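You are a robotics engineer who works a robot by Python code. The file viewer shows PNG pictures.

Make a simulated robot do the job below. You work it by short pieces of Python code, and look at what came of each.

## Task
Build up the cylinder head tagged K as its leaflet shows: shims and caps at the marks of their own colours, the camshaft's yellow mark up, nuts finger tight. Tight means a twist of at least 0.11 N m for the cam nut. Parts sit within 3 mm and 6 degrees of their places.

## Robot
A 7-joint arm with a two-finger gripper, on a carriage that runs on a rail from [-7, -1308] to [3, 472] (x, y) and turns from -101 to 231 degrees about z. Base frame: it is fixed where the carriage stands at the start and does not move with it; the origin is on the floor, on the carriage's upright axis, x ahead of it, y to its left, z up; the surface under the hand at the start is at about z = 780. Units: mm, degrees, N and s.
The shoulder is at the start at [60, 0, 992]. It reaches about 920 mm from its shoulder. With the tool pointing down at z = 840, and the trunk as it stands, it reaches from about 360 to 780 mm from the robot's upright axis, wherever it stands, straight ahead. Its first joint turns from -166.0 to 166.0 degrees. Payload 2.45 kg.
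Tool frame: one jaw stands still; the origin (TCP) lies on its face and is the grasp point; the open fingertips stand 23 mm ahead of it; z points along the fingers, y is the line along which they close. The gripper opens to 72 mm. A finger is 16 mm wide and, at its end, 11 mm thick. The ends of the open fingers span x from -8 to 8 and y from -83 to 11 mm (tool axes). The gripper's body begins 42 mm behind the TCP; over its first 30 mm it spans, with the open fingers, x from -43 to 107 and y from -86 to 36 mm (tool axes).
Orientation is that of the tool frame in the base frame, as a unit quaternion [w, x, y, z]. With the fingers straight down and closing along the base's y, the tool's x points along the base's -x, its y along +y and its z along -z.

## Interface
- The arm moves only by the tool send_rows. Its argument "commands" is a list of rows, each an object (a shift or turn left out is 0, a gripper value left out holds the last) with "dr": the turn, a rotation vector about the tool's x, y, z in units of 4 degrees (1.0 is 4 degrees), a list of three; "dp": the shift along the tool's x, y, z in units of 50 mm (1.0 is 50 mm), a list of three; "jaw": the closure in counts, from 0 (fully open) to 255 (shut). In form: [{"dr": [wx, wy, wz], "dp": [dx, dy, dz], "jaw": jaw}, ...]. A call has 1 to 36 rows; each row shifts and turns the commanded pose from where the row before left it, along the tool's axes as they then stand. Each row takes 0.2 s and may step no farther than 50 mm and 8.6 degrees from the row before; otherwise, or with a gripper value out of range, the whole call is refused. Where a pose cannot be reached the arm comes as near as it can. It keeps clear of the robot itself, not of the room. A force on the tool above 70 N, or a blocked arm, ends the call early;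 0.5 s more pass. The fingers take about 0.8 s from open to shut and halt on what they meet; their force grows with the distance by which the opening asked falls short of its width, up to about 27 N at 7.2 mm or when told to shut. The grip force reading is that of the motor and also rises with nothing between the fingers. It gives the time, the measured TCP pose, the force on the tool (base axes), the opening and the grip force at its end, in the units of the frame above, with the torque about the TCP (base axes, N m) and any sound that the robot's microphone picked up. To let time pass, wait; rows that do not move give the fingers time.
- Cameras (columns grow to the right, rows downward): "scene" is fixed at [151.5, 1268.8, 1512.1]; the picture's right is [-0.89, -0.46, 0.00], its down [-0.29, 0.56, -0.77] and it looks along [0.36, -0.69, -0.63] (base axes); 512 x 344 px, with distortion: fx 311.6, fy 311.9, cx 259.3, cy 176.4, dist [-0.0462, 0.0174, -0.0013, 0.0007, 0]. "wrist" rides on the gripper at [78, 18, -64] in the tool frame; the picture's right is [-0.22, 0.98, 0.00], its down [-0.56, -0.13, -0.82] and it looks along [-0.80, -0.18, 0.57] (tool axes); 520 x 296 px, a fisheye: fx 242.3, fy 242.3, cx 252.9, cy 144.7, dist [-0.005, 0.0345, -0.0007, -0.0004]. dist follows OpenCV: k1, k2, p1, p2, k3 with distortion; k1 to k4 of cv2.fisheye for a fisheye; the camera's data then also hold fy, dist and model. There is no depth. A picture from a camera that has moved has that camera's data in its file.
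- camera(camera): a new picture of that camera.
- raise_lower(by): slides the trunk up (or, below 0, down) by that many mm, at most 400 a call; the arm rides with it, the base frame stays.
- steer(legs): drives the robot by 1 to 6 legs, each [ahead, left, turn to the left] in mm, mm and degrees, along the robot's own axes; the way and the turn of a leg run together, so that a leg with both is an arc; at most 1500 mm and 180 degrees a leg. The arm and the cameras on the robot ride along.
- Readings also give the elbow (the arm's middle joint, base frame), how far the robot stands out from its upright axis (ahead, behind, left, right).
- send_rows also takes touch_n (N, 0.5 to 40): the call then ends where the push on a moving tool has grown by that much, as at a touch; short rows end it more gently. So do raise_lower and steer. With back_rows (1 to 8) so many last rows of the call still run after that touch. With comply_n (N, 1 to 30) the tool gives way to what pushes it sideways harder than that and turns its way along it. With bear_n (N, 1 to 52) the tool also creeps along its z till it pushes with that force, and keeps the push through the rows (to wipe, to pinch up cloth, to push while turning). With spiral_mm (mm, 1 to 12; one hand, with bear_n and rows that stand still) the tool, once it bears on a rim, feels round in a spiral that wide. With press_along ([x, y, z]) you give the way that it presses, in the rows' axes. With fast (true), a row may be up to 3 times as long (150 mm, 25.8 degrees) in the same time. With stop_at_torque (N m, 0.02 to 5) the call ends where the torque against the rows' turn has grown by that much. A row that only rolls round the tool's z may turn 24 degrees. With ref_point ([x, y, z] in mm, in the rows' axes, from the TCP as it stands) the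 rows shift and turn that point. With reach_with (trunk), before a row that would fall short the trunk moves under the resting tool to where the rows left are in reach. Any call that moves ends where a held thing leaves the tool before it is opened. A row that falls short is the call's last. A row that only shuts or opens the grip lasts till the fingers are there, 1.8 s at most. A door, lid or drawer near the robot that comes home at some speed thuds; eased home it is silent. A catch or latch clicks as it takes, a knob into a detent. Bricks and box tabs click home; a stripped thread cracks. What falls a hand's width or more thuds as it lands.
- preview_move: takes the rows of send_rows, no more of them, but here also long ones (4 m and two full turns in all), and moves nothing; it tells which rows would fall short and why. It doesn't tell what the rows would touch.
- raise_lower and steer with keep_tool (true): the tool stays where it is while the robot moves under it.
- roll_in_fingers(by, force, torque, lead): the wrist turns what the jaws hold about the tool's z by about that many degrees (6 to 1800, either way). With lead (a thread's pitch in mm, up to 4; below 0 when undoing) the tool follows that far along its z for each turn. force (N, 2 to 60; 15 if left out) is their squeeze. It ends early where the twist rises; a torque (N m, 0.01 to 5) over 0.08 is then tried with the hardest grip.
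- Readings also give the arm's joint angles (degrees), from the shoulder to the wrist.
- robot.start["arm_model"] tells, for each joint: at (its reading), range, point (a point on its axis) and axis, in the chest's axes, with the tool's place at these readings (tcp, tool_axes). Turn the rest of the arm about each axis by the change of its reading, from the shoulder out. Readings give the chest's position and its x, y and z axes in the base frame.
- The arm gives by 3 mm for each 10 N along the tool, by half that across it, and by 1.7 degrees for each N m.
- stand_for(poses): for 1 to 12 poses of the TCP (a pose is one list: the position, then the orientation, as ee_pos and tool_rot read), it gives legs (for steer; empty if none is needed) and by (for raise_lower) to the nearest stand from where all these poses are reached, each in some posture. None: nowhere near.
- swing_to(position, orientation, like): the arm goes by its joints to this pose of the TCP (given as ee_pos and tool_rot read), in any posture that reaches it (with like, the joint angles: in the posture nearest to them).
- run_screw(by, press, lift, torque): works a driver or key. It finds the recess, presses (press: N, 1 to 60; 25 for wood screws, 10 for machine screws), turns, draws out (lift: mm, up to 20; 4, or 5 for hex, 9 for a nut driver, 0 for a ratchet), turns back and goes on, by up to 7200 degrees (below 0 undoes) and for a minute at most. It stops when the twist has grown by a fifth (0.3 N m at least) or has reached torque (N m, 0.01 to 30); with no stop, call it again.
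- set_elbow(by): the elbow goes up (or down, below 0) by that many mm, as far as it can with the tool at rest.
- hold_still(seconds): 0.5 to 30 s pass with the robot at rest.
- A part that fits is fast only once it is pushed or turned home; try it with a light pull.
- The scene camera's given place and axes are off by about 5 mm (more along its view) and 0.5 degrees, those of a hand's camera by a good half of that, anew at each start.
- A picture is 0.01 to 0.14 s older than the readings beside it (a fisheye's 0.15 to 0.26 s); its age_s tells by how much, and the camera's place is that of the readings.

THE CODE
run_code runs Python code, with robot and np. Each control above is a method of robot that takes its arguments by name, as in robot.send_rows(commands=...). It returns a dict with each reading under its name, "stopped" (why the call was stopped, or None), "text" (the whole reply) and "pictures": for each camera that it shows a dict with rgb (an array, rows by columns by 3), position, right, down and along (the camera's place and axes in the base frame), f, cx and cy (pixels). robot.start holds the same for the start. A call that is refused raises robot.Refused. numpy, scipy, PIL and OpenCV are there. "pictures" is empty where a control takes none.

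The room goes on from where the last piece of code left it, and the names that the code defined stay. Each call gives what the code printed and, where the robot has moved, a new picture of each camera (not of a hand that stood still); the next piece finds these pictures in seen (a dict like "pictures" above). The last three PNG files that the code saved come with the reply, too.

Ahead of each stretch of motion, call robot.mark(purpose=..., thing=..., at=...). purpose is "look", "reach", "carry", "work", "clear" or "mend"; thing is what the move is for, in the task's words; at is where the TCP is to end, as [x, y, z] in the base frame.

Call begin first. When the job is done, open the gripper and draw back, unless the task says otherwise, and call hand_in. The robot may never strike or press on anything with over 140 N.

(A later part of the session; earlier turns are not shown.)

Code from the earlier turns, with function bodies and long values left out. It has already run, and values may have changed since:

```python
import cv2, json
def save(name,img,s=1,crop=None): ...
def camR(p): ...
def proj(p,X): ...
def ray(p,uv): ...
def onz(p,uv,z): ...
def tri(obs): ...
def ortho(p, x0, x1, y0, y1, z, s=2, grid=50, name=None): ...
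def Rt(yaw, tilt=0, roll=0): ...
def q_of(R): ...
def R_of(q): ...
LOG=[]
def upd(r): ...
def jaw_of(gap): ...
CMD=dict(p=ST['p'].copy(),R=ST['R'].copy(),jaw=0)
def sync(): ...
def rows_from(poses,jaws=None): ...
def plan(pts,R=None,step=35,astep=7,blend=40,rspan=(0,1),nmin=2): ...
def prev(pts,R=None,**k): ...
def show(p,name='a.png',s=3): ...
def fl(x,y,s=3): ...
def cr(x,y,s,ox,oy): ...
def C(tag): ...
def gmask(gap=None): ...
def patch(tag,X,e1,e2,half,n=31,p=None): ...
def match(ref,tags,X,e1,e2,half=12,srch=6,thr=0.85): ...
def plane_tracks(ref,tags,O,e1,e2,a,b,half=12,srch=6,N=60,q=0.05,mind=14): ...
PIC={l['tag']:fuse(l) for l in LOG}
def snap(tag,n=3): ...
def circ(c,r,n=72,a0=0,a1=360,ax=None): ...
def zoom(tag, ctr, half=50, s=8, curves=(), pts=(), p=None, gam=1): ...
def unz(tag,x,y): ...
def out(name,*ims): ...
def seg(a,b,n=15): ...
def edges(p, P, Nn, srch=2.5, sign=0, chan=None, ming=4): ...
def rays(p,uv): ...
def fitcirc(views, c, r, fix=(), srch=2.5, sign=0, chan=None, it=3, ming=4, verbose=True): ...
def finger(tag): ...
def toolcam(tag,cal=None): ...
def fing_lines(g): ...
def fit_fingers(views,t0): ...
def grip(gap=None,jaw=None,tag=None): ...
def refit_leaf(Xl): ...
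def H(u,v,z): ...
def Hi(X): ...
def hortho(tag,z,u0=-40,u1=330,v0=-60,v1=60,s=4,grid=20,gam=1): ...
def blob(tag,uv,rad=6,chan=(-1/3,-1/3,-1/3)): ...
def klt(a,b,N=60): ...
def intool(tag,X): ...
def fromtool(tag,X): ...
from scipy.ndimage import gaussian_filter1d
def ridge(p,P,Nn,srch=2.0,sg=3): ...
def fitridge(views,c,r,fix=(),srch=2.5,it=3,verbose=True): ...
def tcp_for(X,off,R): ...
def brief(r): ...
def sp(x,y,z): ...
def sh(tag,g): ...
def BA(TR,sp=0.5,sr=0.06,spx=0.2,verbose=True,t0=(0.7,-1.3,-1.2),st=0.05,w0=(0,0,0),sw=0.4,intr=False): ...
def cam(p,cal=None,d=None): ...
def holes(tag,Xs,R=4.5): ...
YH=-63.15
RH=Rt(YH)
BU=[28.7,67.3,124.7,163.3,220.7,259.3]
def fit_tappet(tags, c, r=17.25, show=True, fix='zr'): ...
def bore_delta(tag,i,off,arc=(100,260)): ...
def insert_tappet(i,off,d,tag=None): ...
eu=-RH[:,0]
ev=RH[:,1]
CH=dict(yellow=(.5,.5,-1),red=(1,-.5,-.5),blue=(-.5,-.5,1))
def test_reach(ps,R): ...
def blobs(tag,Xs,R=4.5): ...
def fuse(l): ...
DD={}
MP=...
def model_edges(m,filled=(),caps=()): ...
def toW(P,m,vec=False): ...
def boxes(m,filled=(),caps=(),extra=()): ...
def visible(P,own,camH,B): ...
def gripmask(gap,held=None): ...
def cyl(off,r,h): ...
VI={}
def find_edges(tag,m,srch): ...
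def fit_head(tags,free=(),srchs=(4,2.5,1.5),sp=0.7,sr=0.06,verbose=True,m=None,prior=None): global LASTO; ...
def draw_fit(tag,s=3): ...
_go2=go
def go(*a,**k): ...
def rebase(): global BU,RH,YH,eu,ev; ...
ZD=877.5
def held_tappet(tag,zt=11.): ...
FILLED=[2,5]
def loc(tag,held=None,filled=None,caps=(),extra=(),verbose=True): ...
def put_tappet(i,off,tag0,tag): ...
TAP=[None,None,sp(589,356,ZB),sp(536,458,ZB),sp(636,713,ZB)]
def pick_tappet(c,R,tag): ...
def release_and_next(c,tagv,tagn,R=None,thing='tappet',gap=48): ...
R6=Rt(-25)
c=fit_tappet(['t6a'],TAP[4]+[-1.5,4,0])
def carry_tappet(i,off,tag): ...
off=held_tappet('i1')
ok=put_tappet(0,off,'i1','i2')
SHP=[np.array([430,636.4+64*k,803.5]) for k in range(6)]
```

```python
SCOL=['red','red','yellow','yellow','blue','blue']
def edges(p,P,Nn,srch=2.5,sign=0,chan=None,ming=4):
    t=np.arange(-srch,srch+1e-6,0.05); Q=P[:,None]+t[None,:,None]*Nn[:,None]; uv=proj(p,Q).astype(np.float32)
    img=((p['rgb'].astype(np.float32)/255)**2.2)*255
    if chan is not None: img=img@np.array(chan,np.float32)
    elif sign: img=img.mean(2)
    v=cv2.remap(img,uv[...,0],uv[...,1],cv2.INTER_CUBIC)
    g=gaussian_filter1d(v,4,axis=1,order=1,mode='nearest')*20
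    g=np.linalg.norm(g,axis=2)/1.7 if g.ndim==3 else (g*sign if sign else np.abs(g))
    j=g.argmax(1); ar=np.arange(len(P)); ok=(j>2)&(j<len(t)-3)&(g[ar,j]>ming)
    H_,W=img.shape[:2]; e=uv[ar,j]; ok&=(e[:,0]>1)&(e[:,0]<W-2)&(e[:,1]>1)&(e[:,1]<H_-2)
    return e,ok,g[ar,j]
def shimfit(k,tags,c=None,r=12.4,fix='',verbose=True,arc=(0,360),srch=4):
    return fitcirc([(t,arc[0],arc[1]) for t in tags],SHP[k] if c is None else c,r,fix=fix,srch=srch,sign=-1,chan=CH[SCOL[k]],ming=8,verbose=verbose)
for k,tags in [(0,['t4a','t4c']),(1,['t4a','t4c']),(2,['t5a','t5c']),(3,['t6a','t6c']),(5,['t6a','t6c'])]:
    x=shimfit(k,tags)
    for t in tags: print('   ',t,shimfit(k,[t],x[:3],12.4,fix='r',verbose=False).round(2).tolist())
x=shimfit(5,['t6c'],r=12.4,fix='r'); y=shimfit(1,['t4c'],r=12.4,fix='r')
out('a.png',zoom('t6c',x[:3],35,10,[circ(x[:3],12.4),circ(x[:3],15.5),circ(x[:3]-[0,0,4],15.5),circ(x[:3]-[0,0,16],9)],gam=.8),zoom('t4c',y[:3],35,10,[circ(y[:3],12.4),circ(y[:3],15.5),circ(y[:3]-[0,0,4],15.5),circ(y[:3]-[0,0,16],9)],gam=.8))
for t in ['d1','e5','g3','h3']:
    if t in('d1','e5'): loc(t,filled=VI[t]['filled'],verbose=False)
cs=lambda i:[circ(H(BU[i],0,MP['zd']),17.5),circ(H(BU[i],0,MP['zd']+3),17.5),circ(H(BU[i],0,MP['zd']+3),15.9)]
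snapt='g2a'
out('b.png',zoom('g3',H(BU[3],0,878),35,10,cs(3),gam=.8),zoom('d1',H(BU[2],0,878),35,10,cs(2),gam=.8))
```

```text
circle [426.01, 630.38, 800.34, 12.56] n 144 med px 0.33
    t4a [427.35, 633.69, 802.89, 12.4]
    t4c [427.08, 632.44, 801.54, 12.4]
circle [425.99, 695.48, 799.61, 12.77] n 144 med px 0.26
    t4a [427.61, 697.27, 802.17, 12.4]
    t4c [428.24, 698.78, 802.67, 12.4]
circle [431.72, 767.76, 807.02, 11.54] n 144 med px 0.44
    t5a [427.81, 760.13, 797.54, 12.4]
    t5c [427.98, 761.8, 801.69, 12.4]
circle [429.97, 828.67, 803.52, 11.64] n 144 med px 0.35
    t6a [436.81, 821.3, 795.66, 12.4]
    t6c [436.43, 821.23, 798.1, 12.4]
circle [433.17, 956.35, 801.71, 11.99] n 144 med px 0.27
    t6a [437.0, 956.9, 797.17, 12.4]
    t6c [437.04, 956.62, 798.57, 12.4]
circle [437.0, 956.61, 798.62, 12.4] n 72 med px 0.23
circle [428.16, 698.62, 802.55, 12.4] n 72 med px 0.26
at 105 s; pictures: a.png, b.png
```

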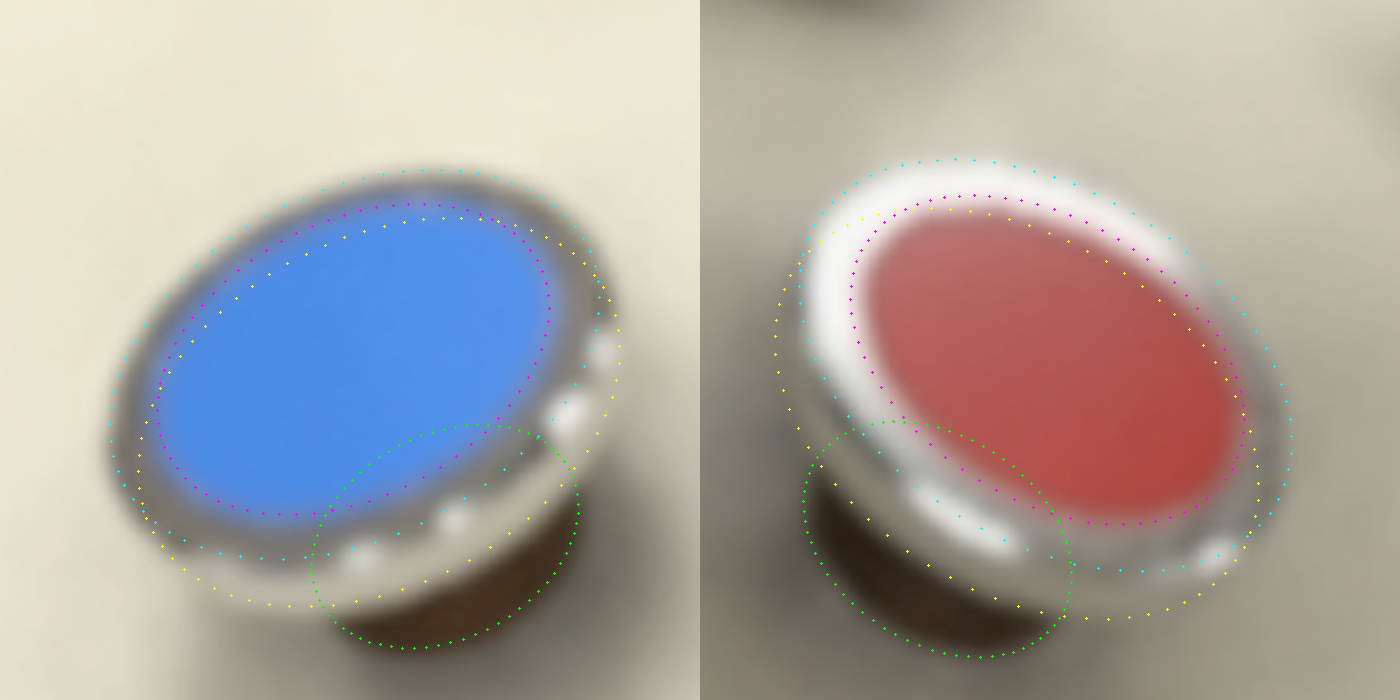

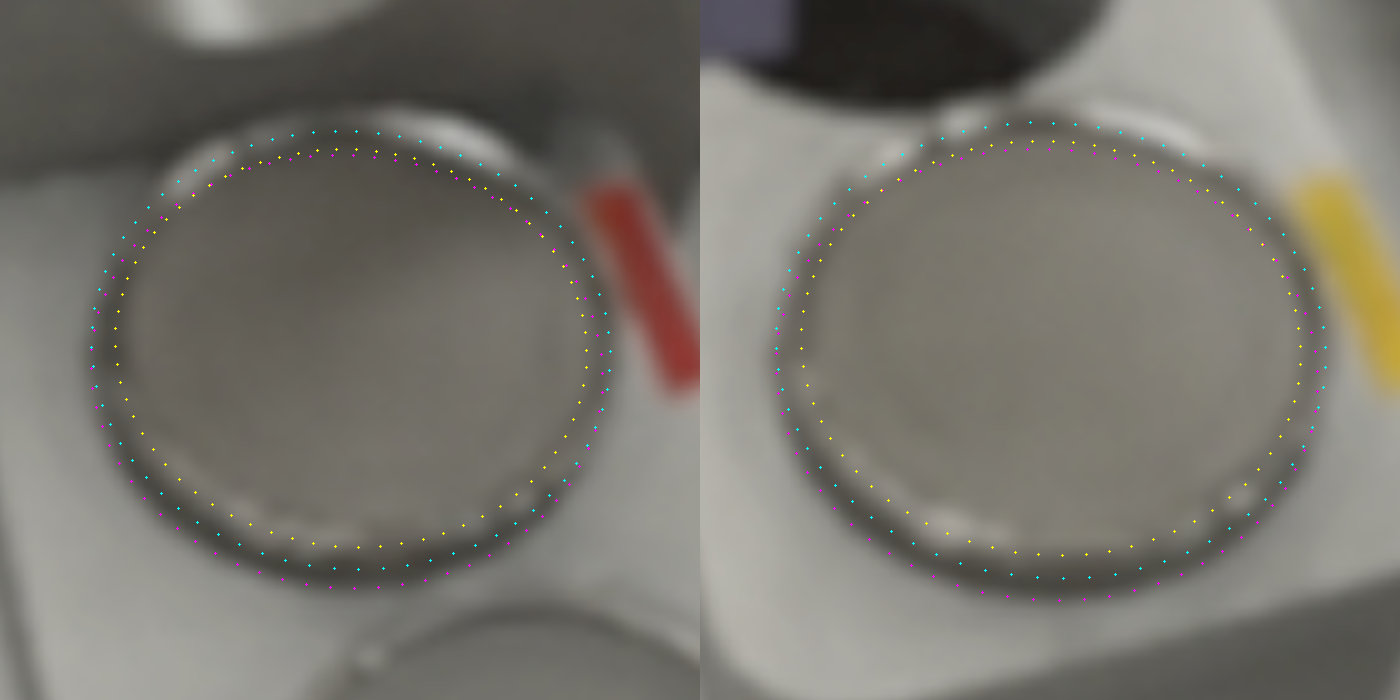

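```python
ims=[]; TS=[{} for k in range(6)]
for t in ['t4a','t4c','t5a','t5c','t6a','t6c']:
    g=[l for l in LOG if l['tag']==t][-1]['gap']; mk=gripmask(g,cyl((0,-18,37),17.5,26) if t[-1]=='c' else None)
    for k in range(6):
        uv=proj(C(t),circ(SHP[k],13,24))
        if uv.min()<1 or uv[:,0].max()>518 or uv[:,1].max()>294: continue
        if mk[uv[:,1].round().astype(int),uv[:,0].round().astype(int)].mean()>0.15: continue
        if np.linalg.norm(SHP[k]-C(t)['position'])>260: continue
        x=shimfit(k,[t],SHP[k],12.3,fix='z',verbose=False,srch=5); TS[k][t]=tuple(proj(C(t),x[:3])); print(t,k,x.round(2).tolist())
for k,xy in enumerate([(772,327),(717,409),(657,499),(591,600),(519,708),(438,829)]):
    x=shimfit(k,['S0'],onz(C('S0'),cr(*xy,6,140,160),803),12.3,fix='z',verbose=False,srch=5); TS[k]['S0']=tuple(proj(C('S0'),x[:3])); print('S0',k,x.round(2).tolist())
    print('   tri',tri([(C(t),uv) for t,uv in TS[k].items() if t!='S0']) if len(TS[k])>2 else '')
```

```text
t4a 1 [428.4, 698.24, 803.5, 12.26]
t4c 0 [428.57, 635.98, 803.5, 12.11]
t4c 1 [428.85, 699.64, 803.5, 12.28]
t5a 2 [430.47, 764.83, 803.5, 11.82]
t5c 2 [429.13, 763.89, 803.5, 12.12]
t6a 3 [430.18, 828.73, 803.5, 11.65]
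t6a 5 [431.58, 956.34, 803.5, 11.81]
t6c 3 [429.78, 828.61, 803.5, 11.75]
t6c 5 [430.96, 956.01, 803.5, 11.74]
S0 0 [430.85, 632.54, 803.0, 15.15]
   tri 
S0 1 [429.76, 699.54, 803.0, 11.62]
   tri (array([425.8, 695.2, 799.3]), [array([-0.2, -0.1]), array([0.2, 0.1])])
S0 2 [431.66, 760.44, 803.0, 11.32]
   tri (array([431.7, 767.8, 807.1]), [array([-0.5, -0.3]), array([0.6, 0.3])])
S0 3 [431.73, 824.21, 803.0, 11.47]
   tri (array([430.4, 828.2, 803.1]), [array([-0.2, -0. ]), array([0.3, 0. ])])
S0 4 [431.92, 887.39, 803.0, 10.75]
   tri 
S0 5 [432.42, 952.01, 803.0, 13.04]
   tri (array([433. , 956.4, 801.8]), [array([-0.2,  0.1]), array([ 0.2, -0.1])])
at 105 s; pictures: none, as the robot has not moved
```

```python
ZS=804.3
SHP=[np.array([429.4,637.3+63.8*k,ZS]) for k in range(6)]
def reach(tp,R,tag,thing,at,gap=None,up=990,last=30,rspan=(0.1,0.85)):
    p=CMD['p']; robot.mark(purpose='reach',thing=thing,at=[float(x) for x in at])
    d=tp-p; d[2]=0; d/=np.linalg.norm(d); free=max(0,-Hi(tp)[0]-110)
    return go([(p[0],p[1],max(up,p[2]+1)),np.array([tp[0],tp[1],up])-d*free*0.7,tp+[0,0,last],tp],R,tag=tag,blend=50,step=45,gap=gap,rspan=rspan)
tp=tcp_for(SHP[0]+[0,0,23+12],(0,-19,0),RH)
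reach(tp+[0,0,50],RH,'s0a','red shim',tp-[0,0,14],gap=41)
x=shimfit(0,['s0a'],SHP[0],12.1,fix='z'); 
tp=tcp_for(x[:3]+[0,0,23+10],(0,-18,0),RH)
go([tp],RH,tag='s0b',step=18)
x=shimfit(0,['s0b'],x[:3],12.1,fix='z'); x2=shimfit(0,['s0a','s0b','t4c'],x[:3],12.1)
out('a.png',zoom('s0b',x[:3],45,10,[circ(x[:3],x[3]),circ(x[:3],15.5),circ(x[:3]-[0,0,4.5],15.5),circ(x[:3]-[0,0,16],9)],gam=.8))
```

```text
t 108.2 pos [448.0, 645.4, 889.3] H [-286.3  130.4  889.3] err [ 1.6 -0.5  0. ] rerr [0.06, 0.1, -0.03] F [-0.9, 0.8, 0.2] T [0.0, 0.02, 0.0] gap 40.7 gf 0.0
circle [428.93, 636.43, 804.3, 12.02] n 72 med px 0.20
t 109.8 pos [444.5, 645.2, 839.2] H [-287.6  127.2  839.2] err [-0.5  0.6  1.9] rerr [0.22, 0.14, -0.03] F [-0.2, 0.3, 0.5] T [0.02, 0.02, 0.01] gap 40.7 gf 0.0
circle [428.22, 636.24, 804.3, 11.95] n 72 med px 0.26
circle [428.5, 635.65, 803.4, 12.06] n 216 med px 0.35
at 110 s; pictures: scene, wrist, a.png
```

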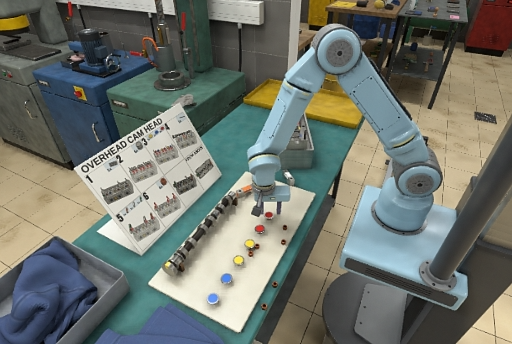

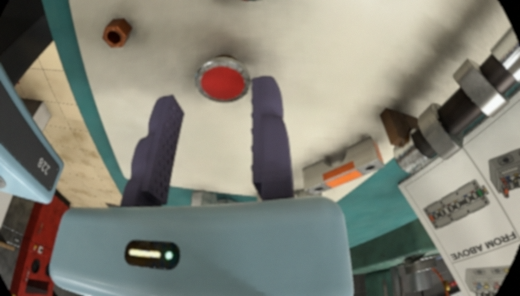

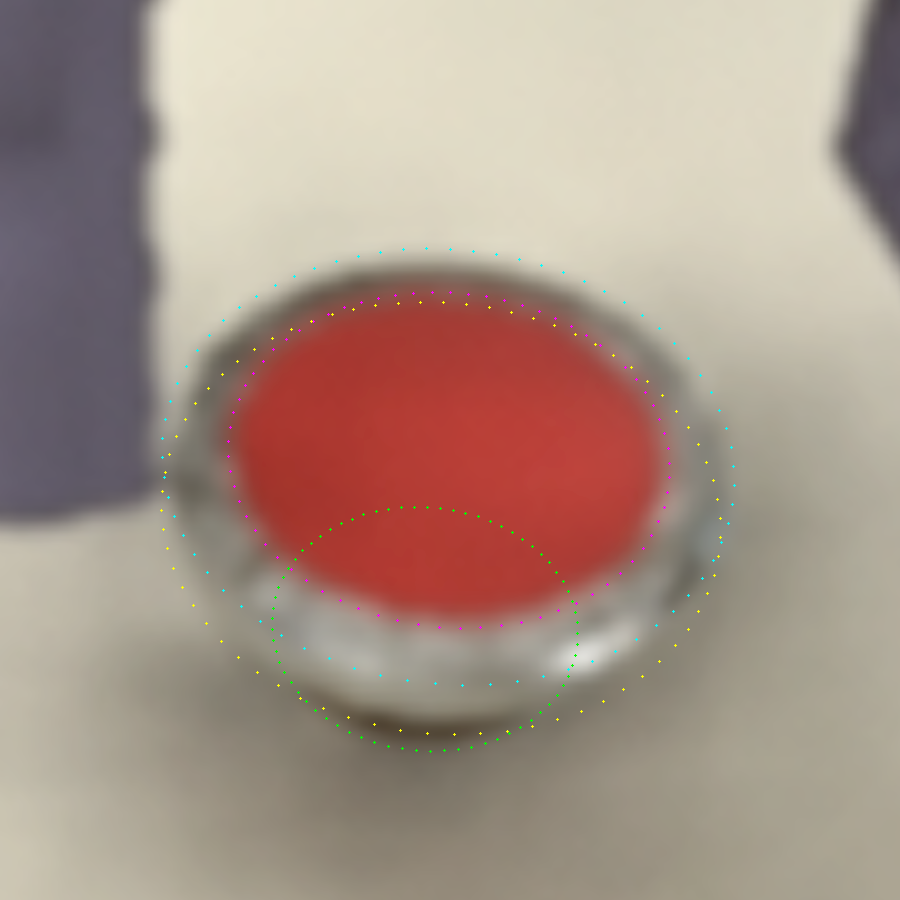

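```python
def est(tag): return PIC[tag]['tcp']+DD.get(tag,np.zeros(6))[:3]
def aim(tp,tag,w=0.7):
    # command that should bring the real TCP to tp, given the lag seen in the last picture
    l=[l for l in LOG if l['tag']==tag][-1]; return np.asarray(tp,float)-w*(est(tag)-CMD['p'])
ZS=803.7
x=shimfit(0,['s0b'],[428.2,636,ZS],12.0,fix='zr')
tp=tcp_for(x[:3],(0,-16.7,20.7),RH); print(tp,est('s0b'),CMD['p'])
robot.mark(purpose='reach',thing='red shim',at=tp.tolist())
go([aim(tp,'s0b',0.5)],RH,tag='s0c',step=6)
for fx in ('zr','r'):
    y=shimfit(0,['s0c'],x[:3],12.0,fix=fx); print(intool('s0c',y[:3]))
out('a.png',zoom('s0c',x[:3],(55,45),10,[circ(y[:3],12),circ(y[:3],15),circ(y[:3]-[0,0,4],15)],gam=.8))
```

```text
circle [428.25, 635.73, 803.7, 12.0] n 72 med px 0.27
[443.1 643.3 824.4] [444.4 644.6 839.2] [444.8 644.8 838. ]
t 110.9 pos [442.9, 643.9, 824.1] H [-287.2  125.2  824.1] err [-0.5  0.5  0.3] rerr [0.22, 0.14, -0.03] F [-0.3, 0.1, -0.6] T [-0.03, 0.01, 0.0] gap 40.7 gf 0.0
circle [427.95, 635.02, 803.7, 12.0] n 72 med px 0.20
[ -0.6 -16.6  21. ]
circle [427.94, 635.02, 803.71, 12.0] n 72 med px 0.21
[ -0.6 -16.6  21. ]
at 111 s; pictures: scene, wrist, a.png
```

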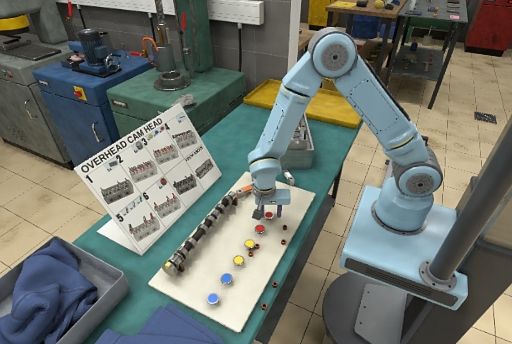

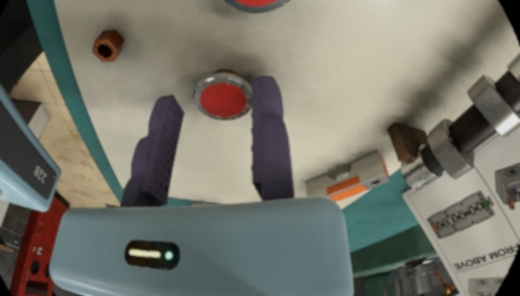

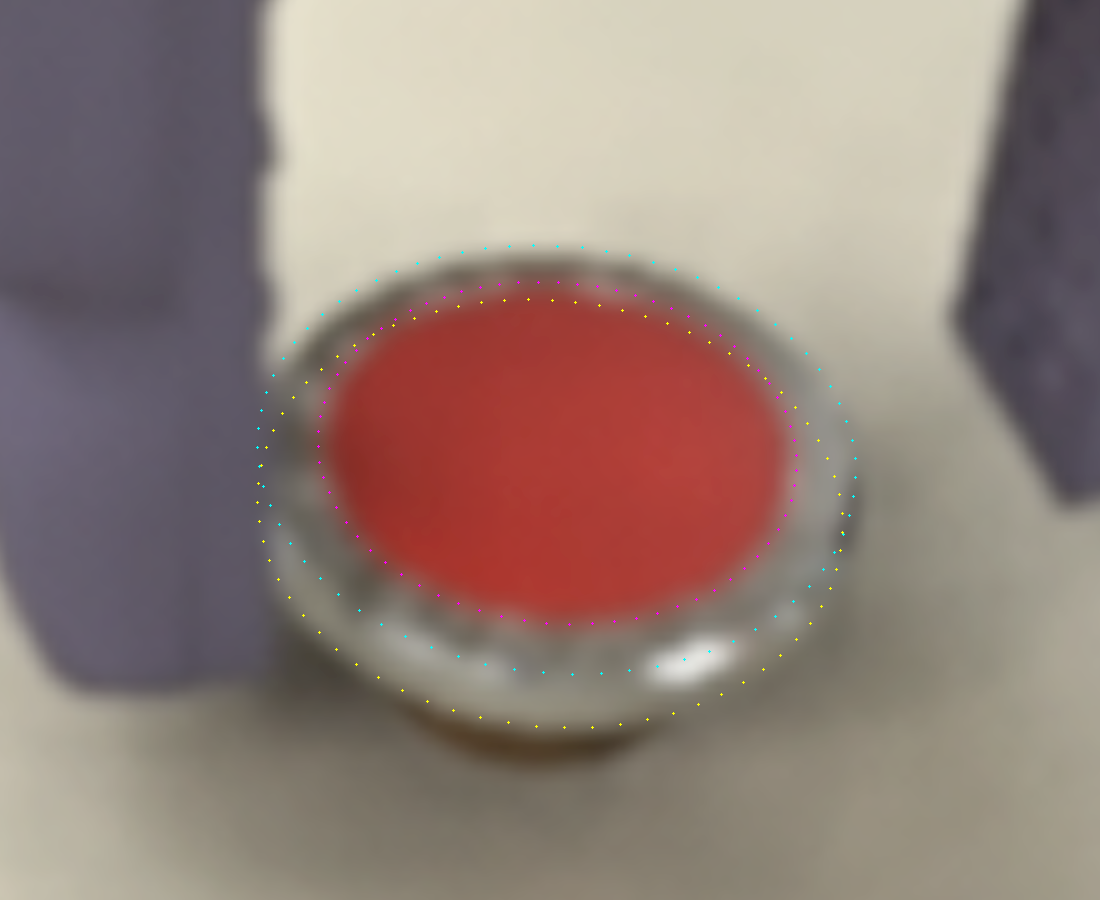

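```python
grip(gap=25,tag='s0d')
y=shimfit(0,['s0d'],y[:3],12.0,fix='zr'); print(intool('s0d',y[:3]))
robot.mark(purpose='carry',thing='red shim',at=tcp_for(H(BU[3],0,884),(0,-16,21),RH).tolist())
go([CMD['p']+[0,0,30]],RH,tag='s0e',step=12)
y2=shimfit(0,['s0e'],fromtool('s0e',intool('s0d',y[:3])),12.0,fix='zr'); print(intool('s0e',y2[:3]))
out('a.png',zoom('s0d',y[:3],(40,40),10,[circ(y[:3],12),circ(y[:3],15.3),circ(y[:3]-[0,0,4],15.3)],gam=.8),zoom('s0e',y2[:3],(40,40),10,[circ(y2[:3],12)],gam=.8))
```

```text
t 112.2 pos [443.2, 643.4, 824.1] H [-286.6  125.2  824.1] err [-0.  -0.1  0.2] rerr [0.22, 0.14, -0.03] F [0.0, 1.1, -0.5] T [-0.04, 0.01, 0.0] gap 29.6 gf 16.3
   > mean force: [0.16, -0.19, 0.3]
circle [428.82, 635.71, 803.71, 12.0] n 72 med px 0.26
[  0.2 -15.5  21. ]
t 113.5 pos [444.5, 643.5, 853.9] H [-286.1  126.4  853.9] err [ 1.3 -0.  -0. ] rerr [0.22, 0.14, -0.03] F [0.0, 0.3, -1.1] T [0.02, 0.0, 0.0] gap 29.6 gf 16.6
circle [430.64, 636.89, 832.7, 12.0] n 72 med px 0.29
[  0.2 -15.5  21. ]
at 114 s; pictures: scene, wrist, a.png
```

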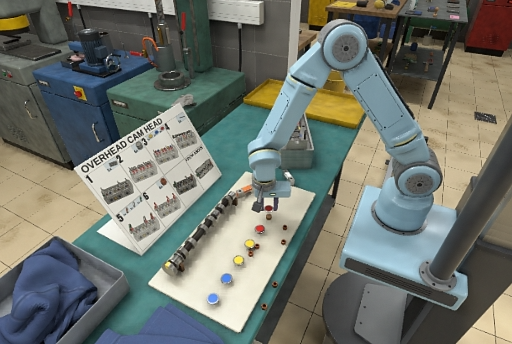

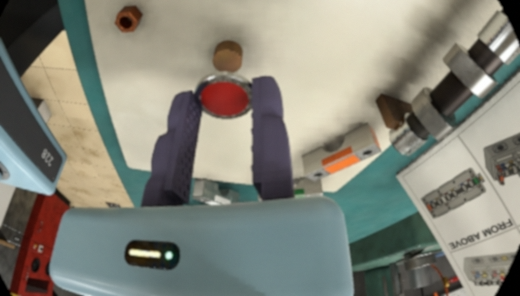

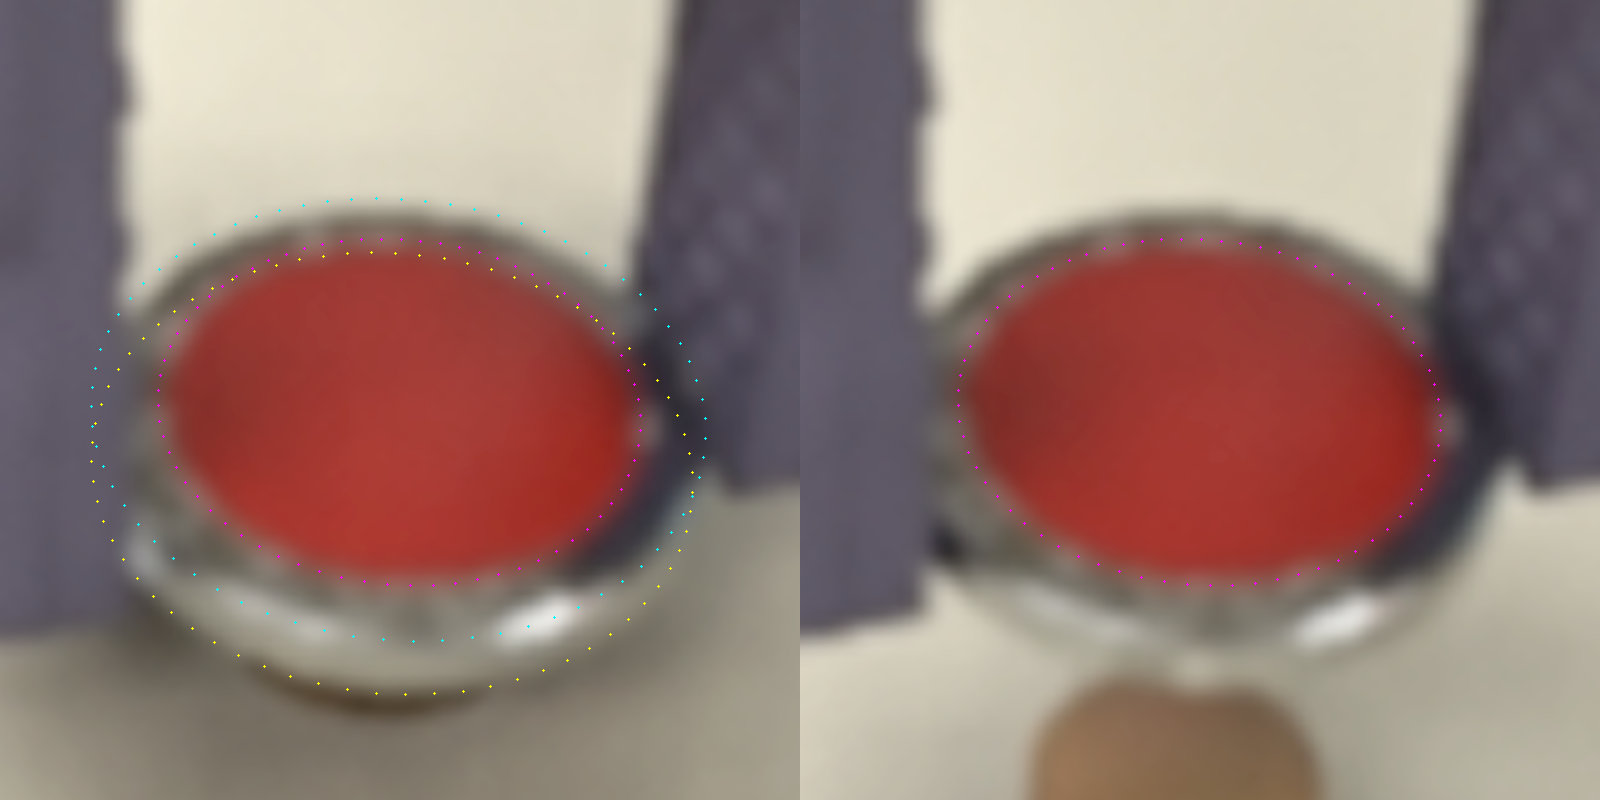

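```python
def held_shim(tag,k,o=(0,-15.6,21.)):
    y=shimfit(k,[tag],fromtool(tag,o),12.0,fix='zr',verbose=False); a=intool(tag,y[:3])
    y2=shimfit(k,[tag],y[:3],12.0,fix='r',verbose=False); print('held shim',a.round(2).tolist(),'by size',intool(tag,y2[:3]).round(2).tolist()); return a
def carry_to(tp,tag,thing,at,R=None,up=1000,rspan=(0.08,0.8),first=40):
    R=RH if R is None else R; p=CMD['p']
    robot.mark(purpose='carry',thing=thing,at=[float(x) for x in at])
    d=tp-p; d[2]=0; L=np.linalg.norm(d); d/=L
    free=max(0,-Hi(p)[0]-110)
    via=np.array([p[0],p[1],up])+d*min(free*0.7,L*0.5)
    return go([p+[0,0,first],via,(tp[0],tp[1],up),tp],R,tag=tag,blend=30,step=42,rspan=rspan)
ZR=882.
offs=np.array([0.3,-15.6,21.2])
tp=tcp_for(H(BU[3],0,ZR+4+22),offs,RH)
carry_to(tp,'j1','red shim',tp-[0,0,23],up=985)
offs=held_shim('j1',0,offs)
loc('j1',cyl(offs+[0,0,4],15,4))
for t,i in [('g3',3),('d1',2),('h3',1),('e5',5),('j1',2),('g2a',2)]:
    w=fitridge([(t,YH-60,YH+40)],H(BU[i],0,881),15.8,fix='xyr',srch=3,verbose=False); print(t,i,'wall z',w[2].round(2))
cs=lambda i:[circ(H(BU[i],0,MP['zd']),17.5),circ(H(BU[i],0,ZR),17.2),circ(H(BU[i],0,ZR),15.8)]
out('a.png',zoom('j1',(222,62),(50,62),8,cs(3)+cs(2),gam=.7))
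```

```text
t 117.2 pos [546.5, 189.2, 929.8] H [165.6  13.6 929.8] err [-0.8 -2.7  0.6] rerr [0.22, 0.14, -0.03] F [0.3, 0.1, 0.1] T [-0.05, -0.05, -0.03] gap 29.6 gf 15.9
held shim [0.04, -15.66, 21.2] by size [-0.56, -15.79, 21.83]
j1 n 206 med 0.15 d [0.3, 0.7, 3.58, -0.08, -0.03, -0.0] sd [0.16, 0.17, 0.16] tcp [164.1  14.4 932.4]
g3 3 wall z 880.2
d1 2 wall z 880.72
h3 1 wall z 880.42
e5 5 wall z 880.25
j1 2 wall z 881.04
g2a 2 wall z 881.01
at 117 s; pictures: scene, wrist, a.png
```

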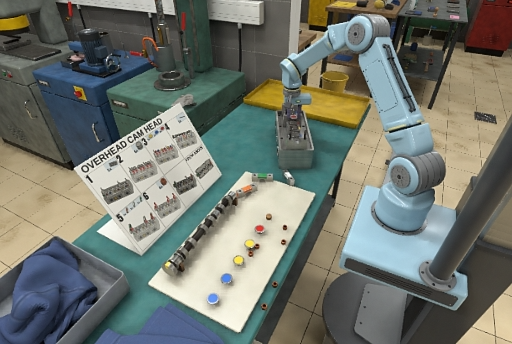

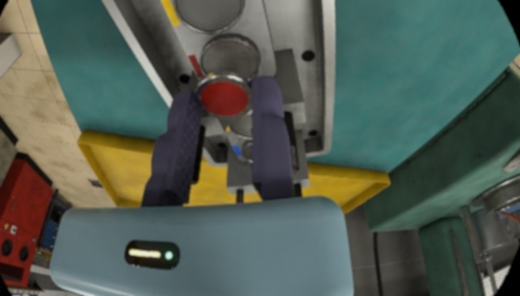

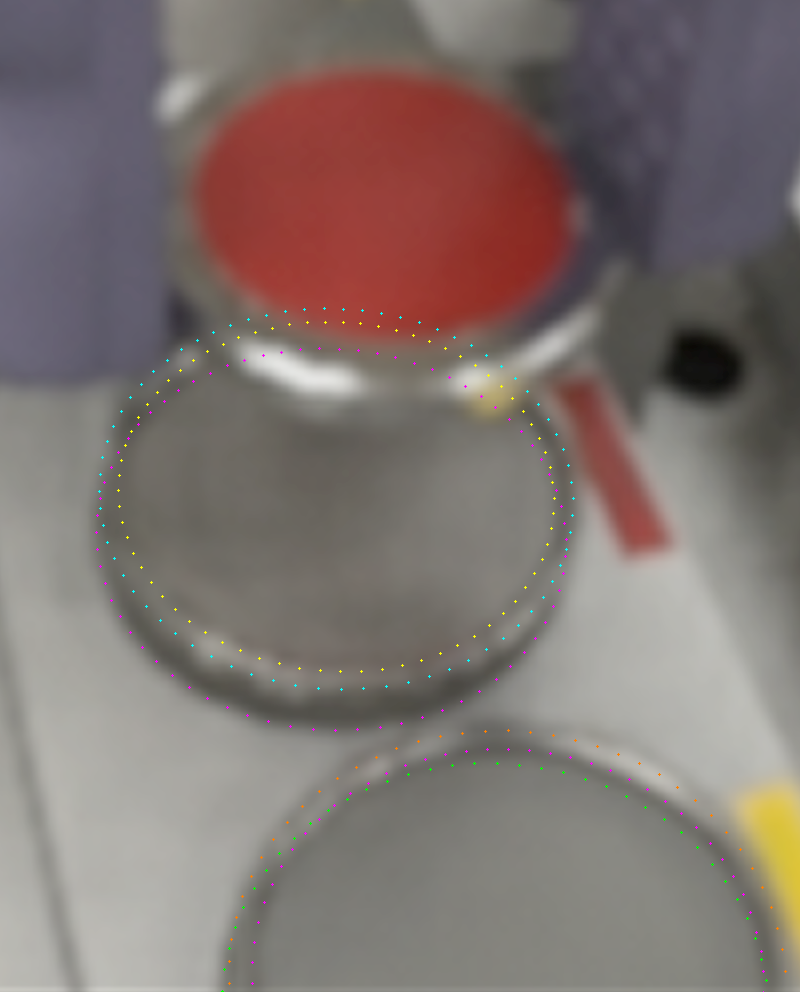

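```python
def go(*a,**k):
    if k.get('tag') and 'hold' not in k and 'touch_n' not in k: k['hold']=3
    return _go2(*a,**k)
def still(tag,s=0.5):
    r=robot.hold_still(seconds=s); upd(r); brief(r); snap(tag)
still('j2')
hs=cyl(offs+[0,0,4],15,4)
loc('j2',hs)
ZR=881.7
tp=tcp_for(H(BU[3],0,ZR+4+3.5),offs,RH); print(Hi(tp),Hi(CMD['p']))
go([aim(tp,'j2',0.5)],RH,tag='j3',step=8,bias=0)
loc('j3',hs); print('shim',Hi(fromtool('j3',offs)),'bore',BU[3])
h=fromtool('j3',offs)
out('a.png',zoom('j3',(222,80),(50,55),9,cs(3)+[circ(h+[0,0,-4],15)],gam=.7))
```

```text
t 117.7 pos [546.5, 189.3, 930.3] H [165.5  13.7 930.3] err [-0.5 -1.7  0.9] rerr [0.22, 0.14, -0.03] F [0.3, -0.5, -0.5] T [0.02, -0.04, 0.02] gap 29.6 gf 16.8
   > mean force: [0.25, -0.24, -0.09]
j2 n 205 med 0.14 d [-0.03, 1.19, -0.22, -0.05, -0.01, -0.02] sd [0.16, 0.17, 0.15] tcp [163.4  14.4 929.1]
[163.3  15.7 910.4] [164.3  14.9 929.4]
t 119.2 pos [547.5, 191.3, 910.5] H [164.2  15.5 910.5] err [-0.2 -0.6 -0. ] rerr [0.22, 0.14, -0.03] F [-0.2, 0.7, 0.7] T [-0.03, 0.01, 0.0] gap 29.6 gf 16.0
   > mean force: [-0.19, 0.1, -0.05]
j3 n 170 med 0.17 d [-0.42, 1.17, -1.28, -0.05, -0.06, -0.03] sd [0.14, 0.15, 0.13] tcp [163.2  15.6 909.9]
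shim [163.1  -0.1 888.7] bore 163.32632013209243
at 119 s; pictures: scene, wrist, a.png
```

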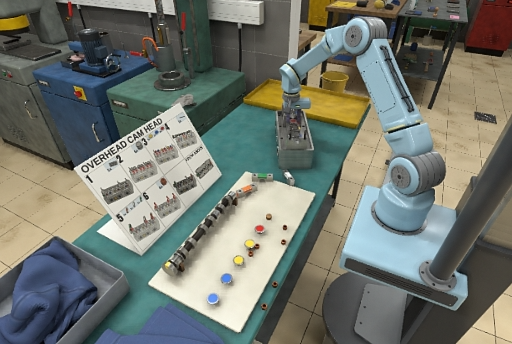

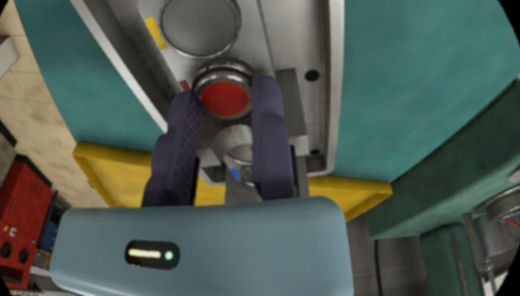

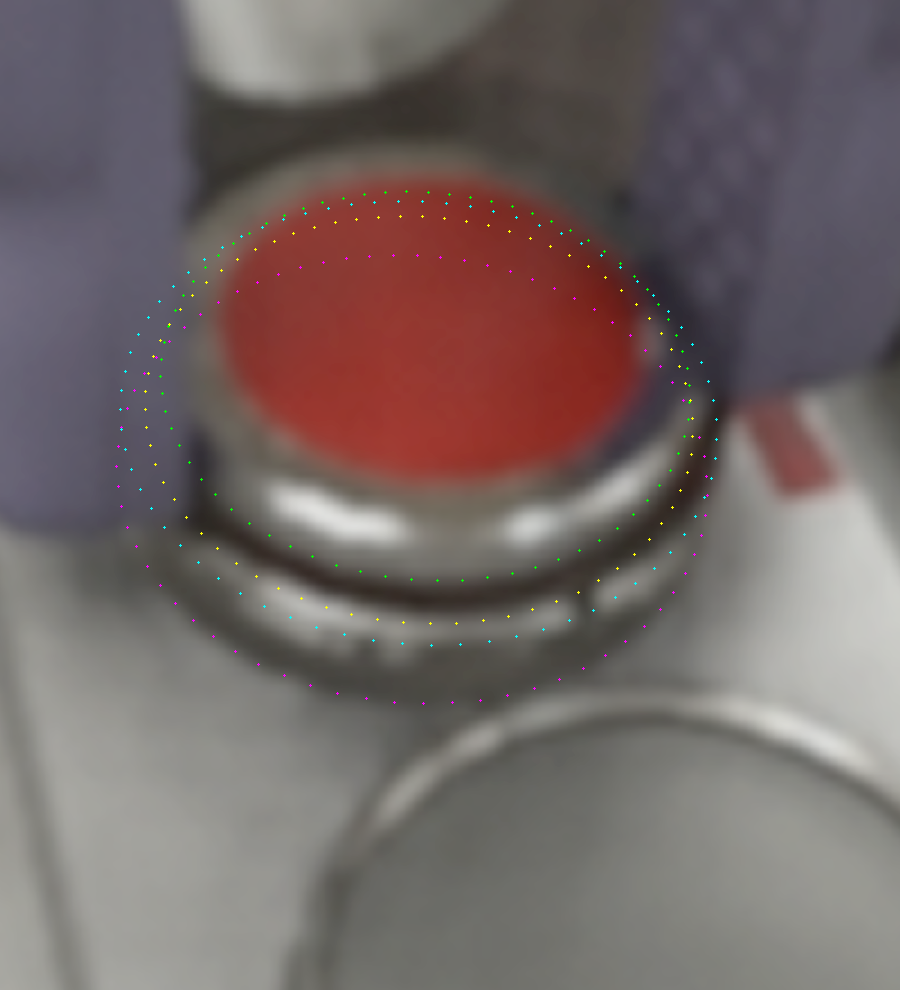

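```python
r=go([CMD['p']+eu*0.15+[0,0,-7.5]],RH,step=1.2,touch_n=2.5)
still('j4'); loc('j4',hs); o2=held_shim('j4',0,offs); h=fromtool('j4',o2); print('shim',Hi(h))
out('a.png',zoom('j4',(222,90),(50,50),9,cs(3),gam=.7))
```

```text
t 120.6 pos [546.3, 192.4, 909.8] H [162.7  14.9 909.8] err [-1.4  0.5 -0. ] rerr [0.32, 0.08, -0.03] F [0.1, -0.4, -0.6] T [0.01, 0.01, -0.02] gap 29.6 gf 16.0
   > stopped in row 4: the force on the tool changed by as much as was asked; the commanded pose now lies on the row's line, as far along as the tool got
t 121.1 pos [546.2, 192.4, 909.8] H [162.6  14.8 909.8] err [-1.5  0.5 -0. ] rerr [0.22, 0.14, -0.03] F [-0.5, 0.0, 0.8] T [-0.02, 0.04, 0.0] gap 29.6 gf 16.3
   > mean force: [0.02, 0.04, -0.22]
j4 n 167 med 0.16 d [0.6, 0.44, -0.14, -0.06, -0.05, -0.01] sd [0.14, 0.14, 0.13] tcp [162.3  15.9 909. ]
held shim [-0.15, -15.6, 21.2] by size [-0.14, -15.62, 21.17]
shim [162.4   0.3 887.8]
at 121 s; pictures: scene, wrist, a.png
```

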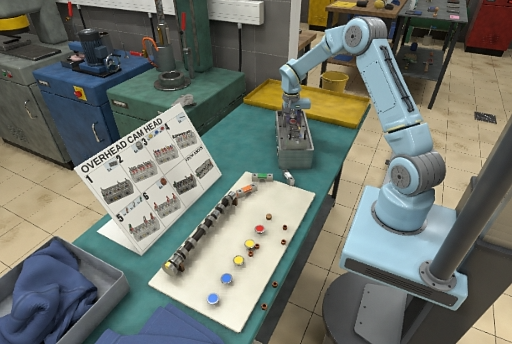

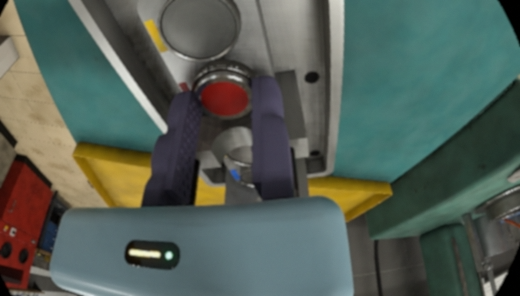

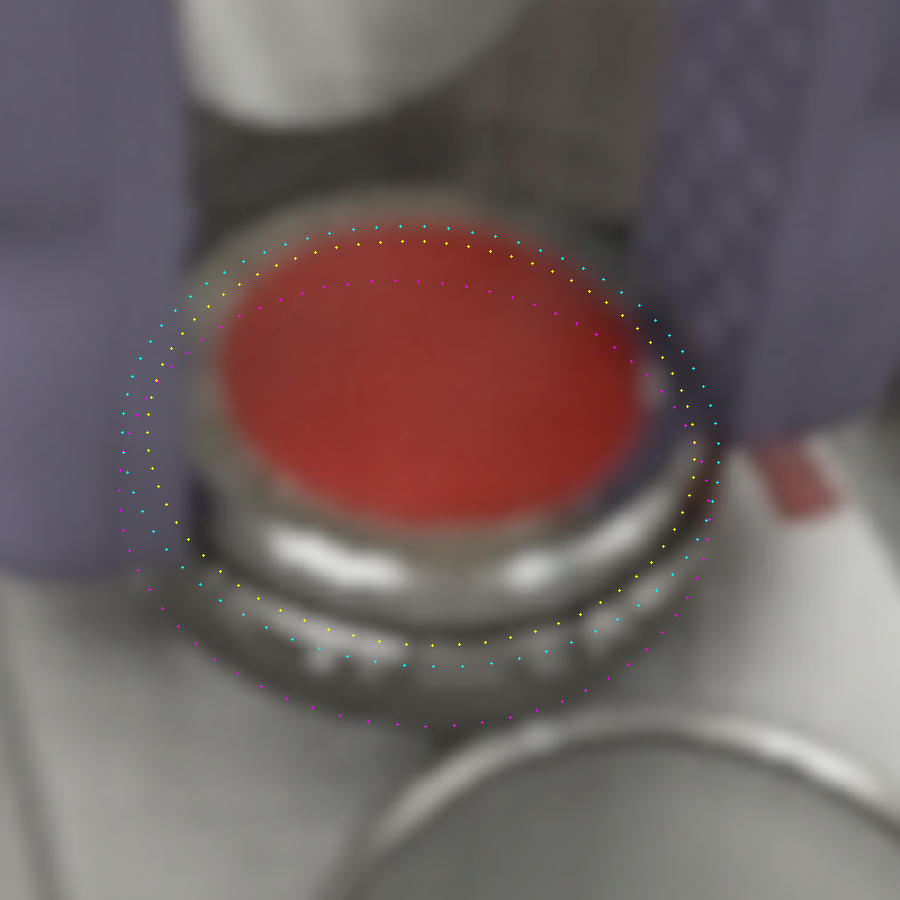

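```python
p=CMD['p']+eu*0.7-ev*0.2
r=go([p+[0,0,-0.5],p+[0,0,-6.5]],RH,step=1.2,touch_n=4,blend=0.5)
still('j5'); loc('j5',hs); o2=held_shim('j5',0,offs); h=fromtool('j5',o2); print('shim',Hi(h))
out('a.png',zoom('j5',(222,90),(50,50),9,cs(3),gam=.7))
```

```text
t 122.6 pos [548.7, 191.4, 910.2] H [164.6  16.6 910.2] err [ 0.9 -0.3  0.5] rerr [0.22, 0.14, -0.03] F [0.2, 0.0, 0.1] T [0.03, -0.03, -0.01] gap 29.6 gf 16.8
   > stopped in row 5: the force on the tool changed by as much as was asked; the commanded pose now lies on the row's line, as far along as the tool got
t 123.1 pos [548.7, 191.4, 910.2] H [164.6  16.6 910.2] err [ 0.9 -0.3  0.5] rerr [0.22, 0.14, -0.03] F [0.6, -0.2, 0.1] T [-0.02, -0.01, -0.04] gap 29.6 gf 15.7
   > mean force: [0.25, -0.14, 0.53]
j5 n 170 med 0.15 d [-0.56, 1.13, -0.62, -0.04, -0.04, -0.03] sd [0.14, 0.14, 0.13] tcp [163.5  16.  909. ]
held shim [-0.12, -15.63, 21.2] by size [0.12, -15.55, 20.91]
shim [163.5   0.3 887.8]
at 123 s; pictures: scene, wrist, a.png
```

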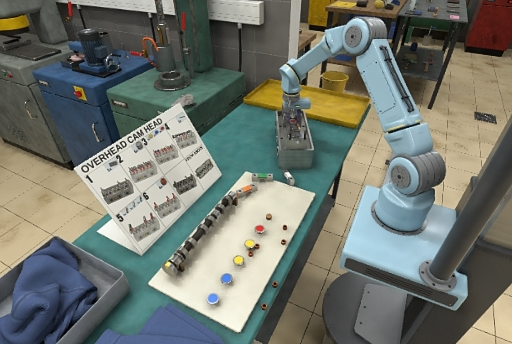

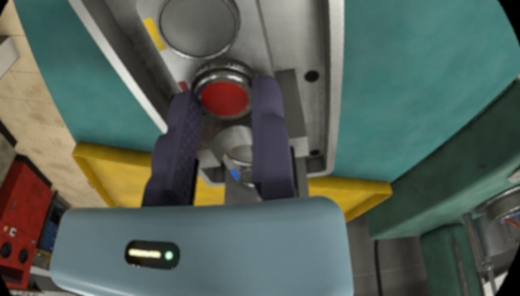

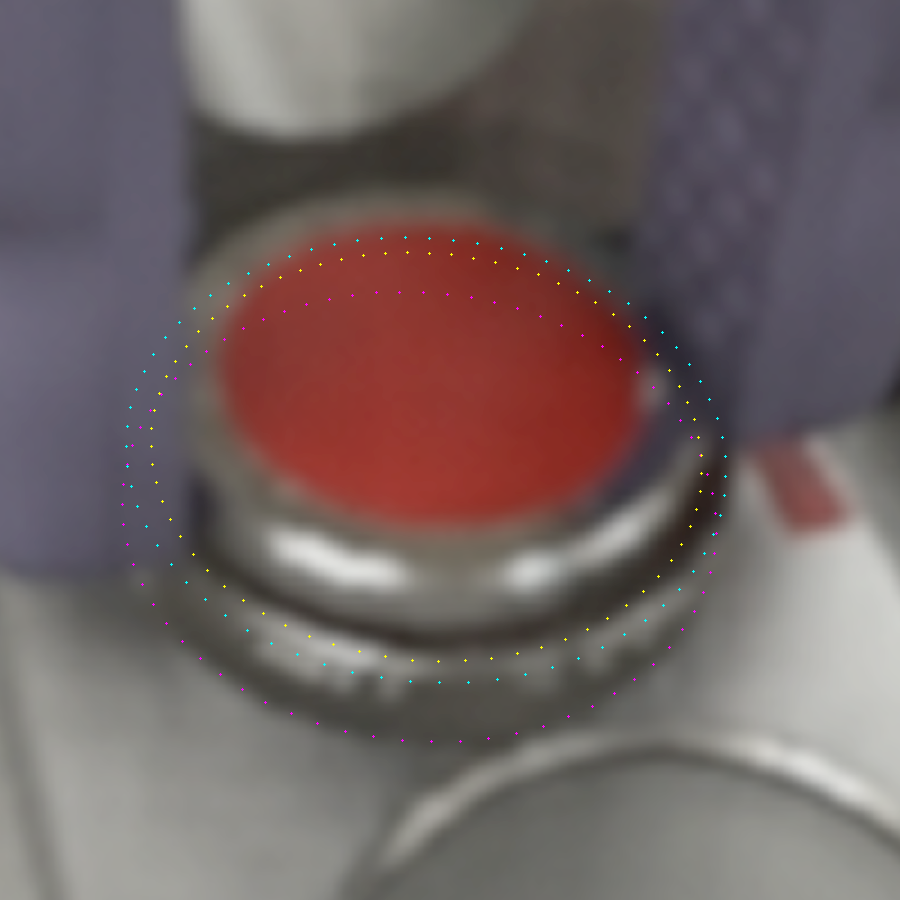

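```python
robot.mark(purpose='clear',thing='red shim',at=(CMD['p']+[0,0,30]).tolist())
grip(gap=40)
p=CMD['p']+ev*1.5
go([p+[0,0,3],[p[0],p[1],935]],RH,tag='j6',step=15,blend=2)
loc('j6')
def shim_seat(tag,i,col,z=884.):
    x=fitcirc([(tag,0,360)],H(BU[i],0,z),12.0,fix='zr',srch=3,sign=-1,chan=CH[col],ming=6,verbose=False)
    y=fitcirc([(tag,0,360)],x[:3],12.0,fix='r',srch=2,sign=-1,chan=CH[col],ming=6,verbose=False)
    print('seat',i,col,(Hi(x[:3])-[BU[i],0,0]).round(2).tolist(),'by size',(Hi(y[:3])-[BU[i],0,0]).round(2).tolist()); return x
x=shim_seat('j6',3,'red')
out('a.png',zoom('j6',x[:3],(45,42),10,[circ(H(BU[3],0,884),12)],gam=.7))
```

```text
t 123.6 pos [548.6, 191.4, 910.2] H [164.6  16.5 910.2] err [ 0.8 -0.3  0.5] rerr [0.22, 0.14, -0.03] F [0.6, 1.1, 0.6] T [-0.03, 0.0, -0.03] gap 39.5 gf 0.0
   > mean force: [-0.15, 0.02, -0.06]
t 124.7 pos [549.5, 194.4, 934.4] H [162.3  18.7 934.4] err [ 0.4  2.  -0.6] rerr [0.22, 0.14, -0.03] F [-0.6, 0.8, -0.6] T [0.01, -0.03, -0.01] gap 39.5 gf 0.1
   > mean force: [-0.1, -0.04, 0.46]
j6 n 202 med 0.16 d [-0.29, -0.93, -0.86, -0.06, -0.02, 0.0] sd [0.16, 0.17, 0.16] tcp [163.5  18.1 934. ]
seat 3 red [0.78, -1.0, 884.0] by size [-0.05, -0.67, 885.22]
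at 125 s; pictures: scene, wrist, a.png
```

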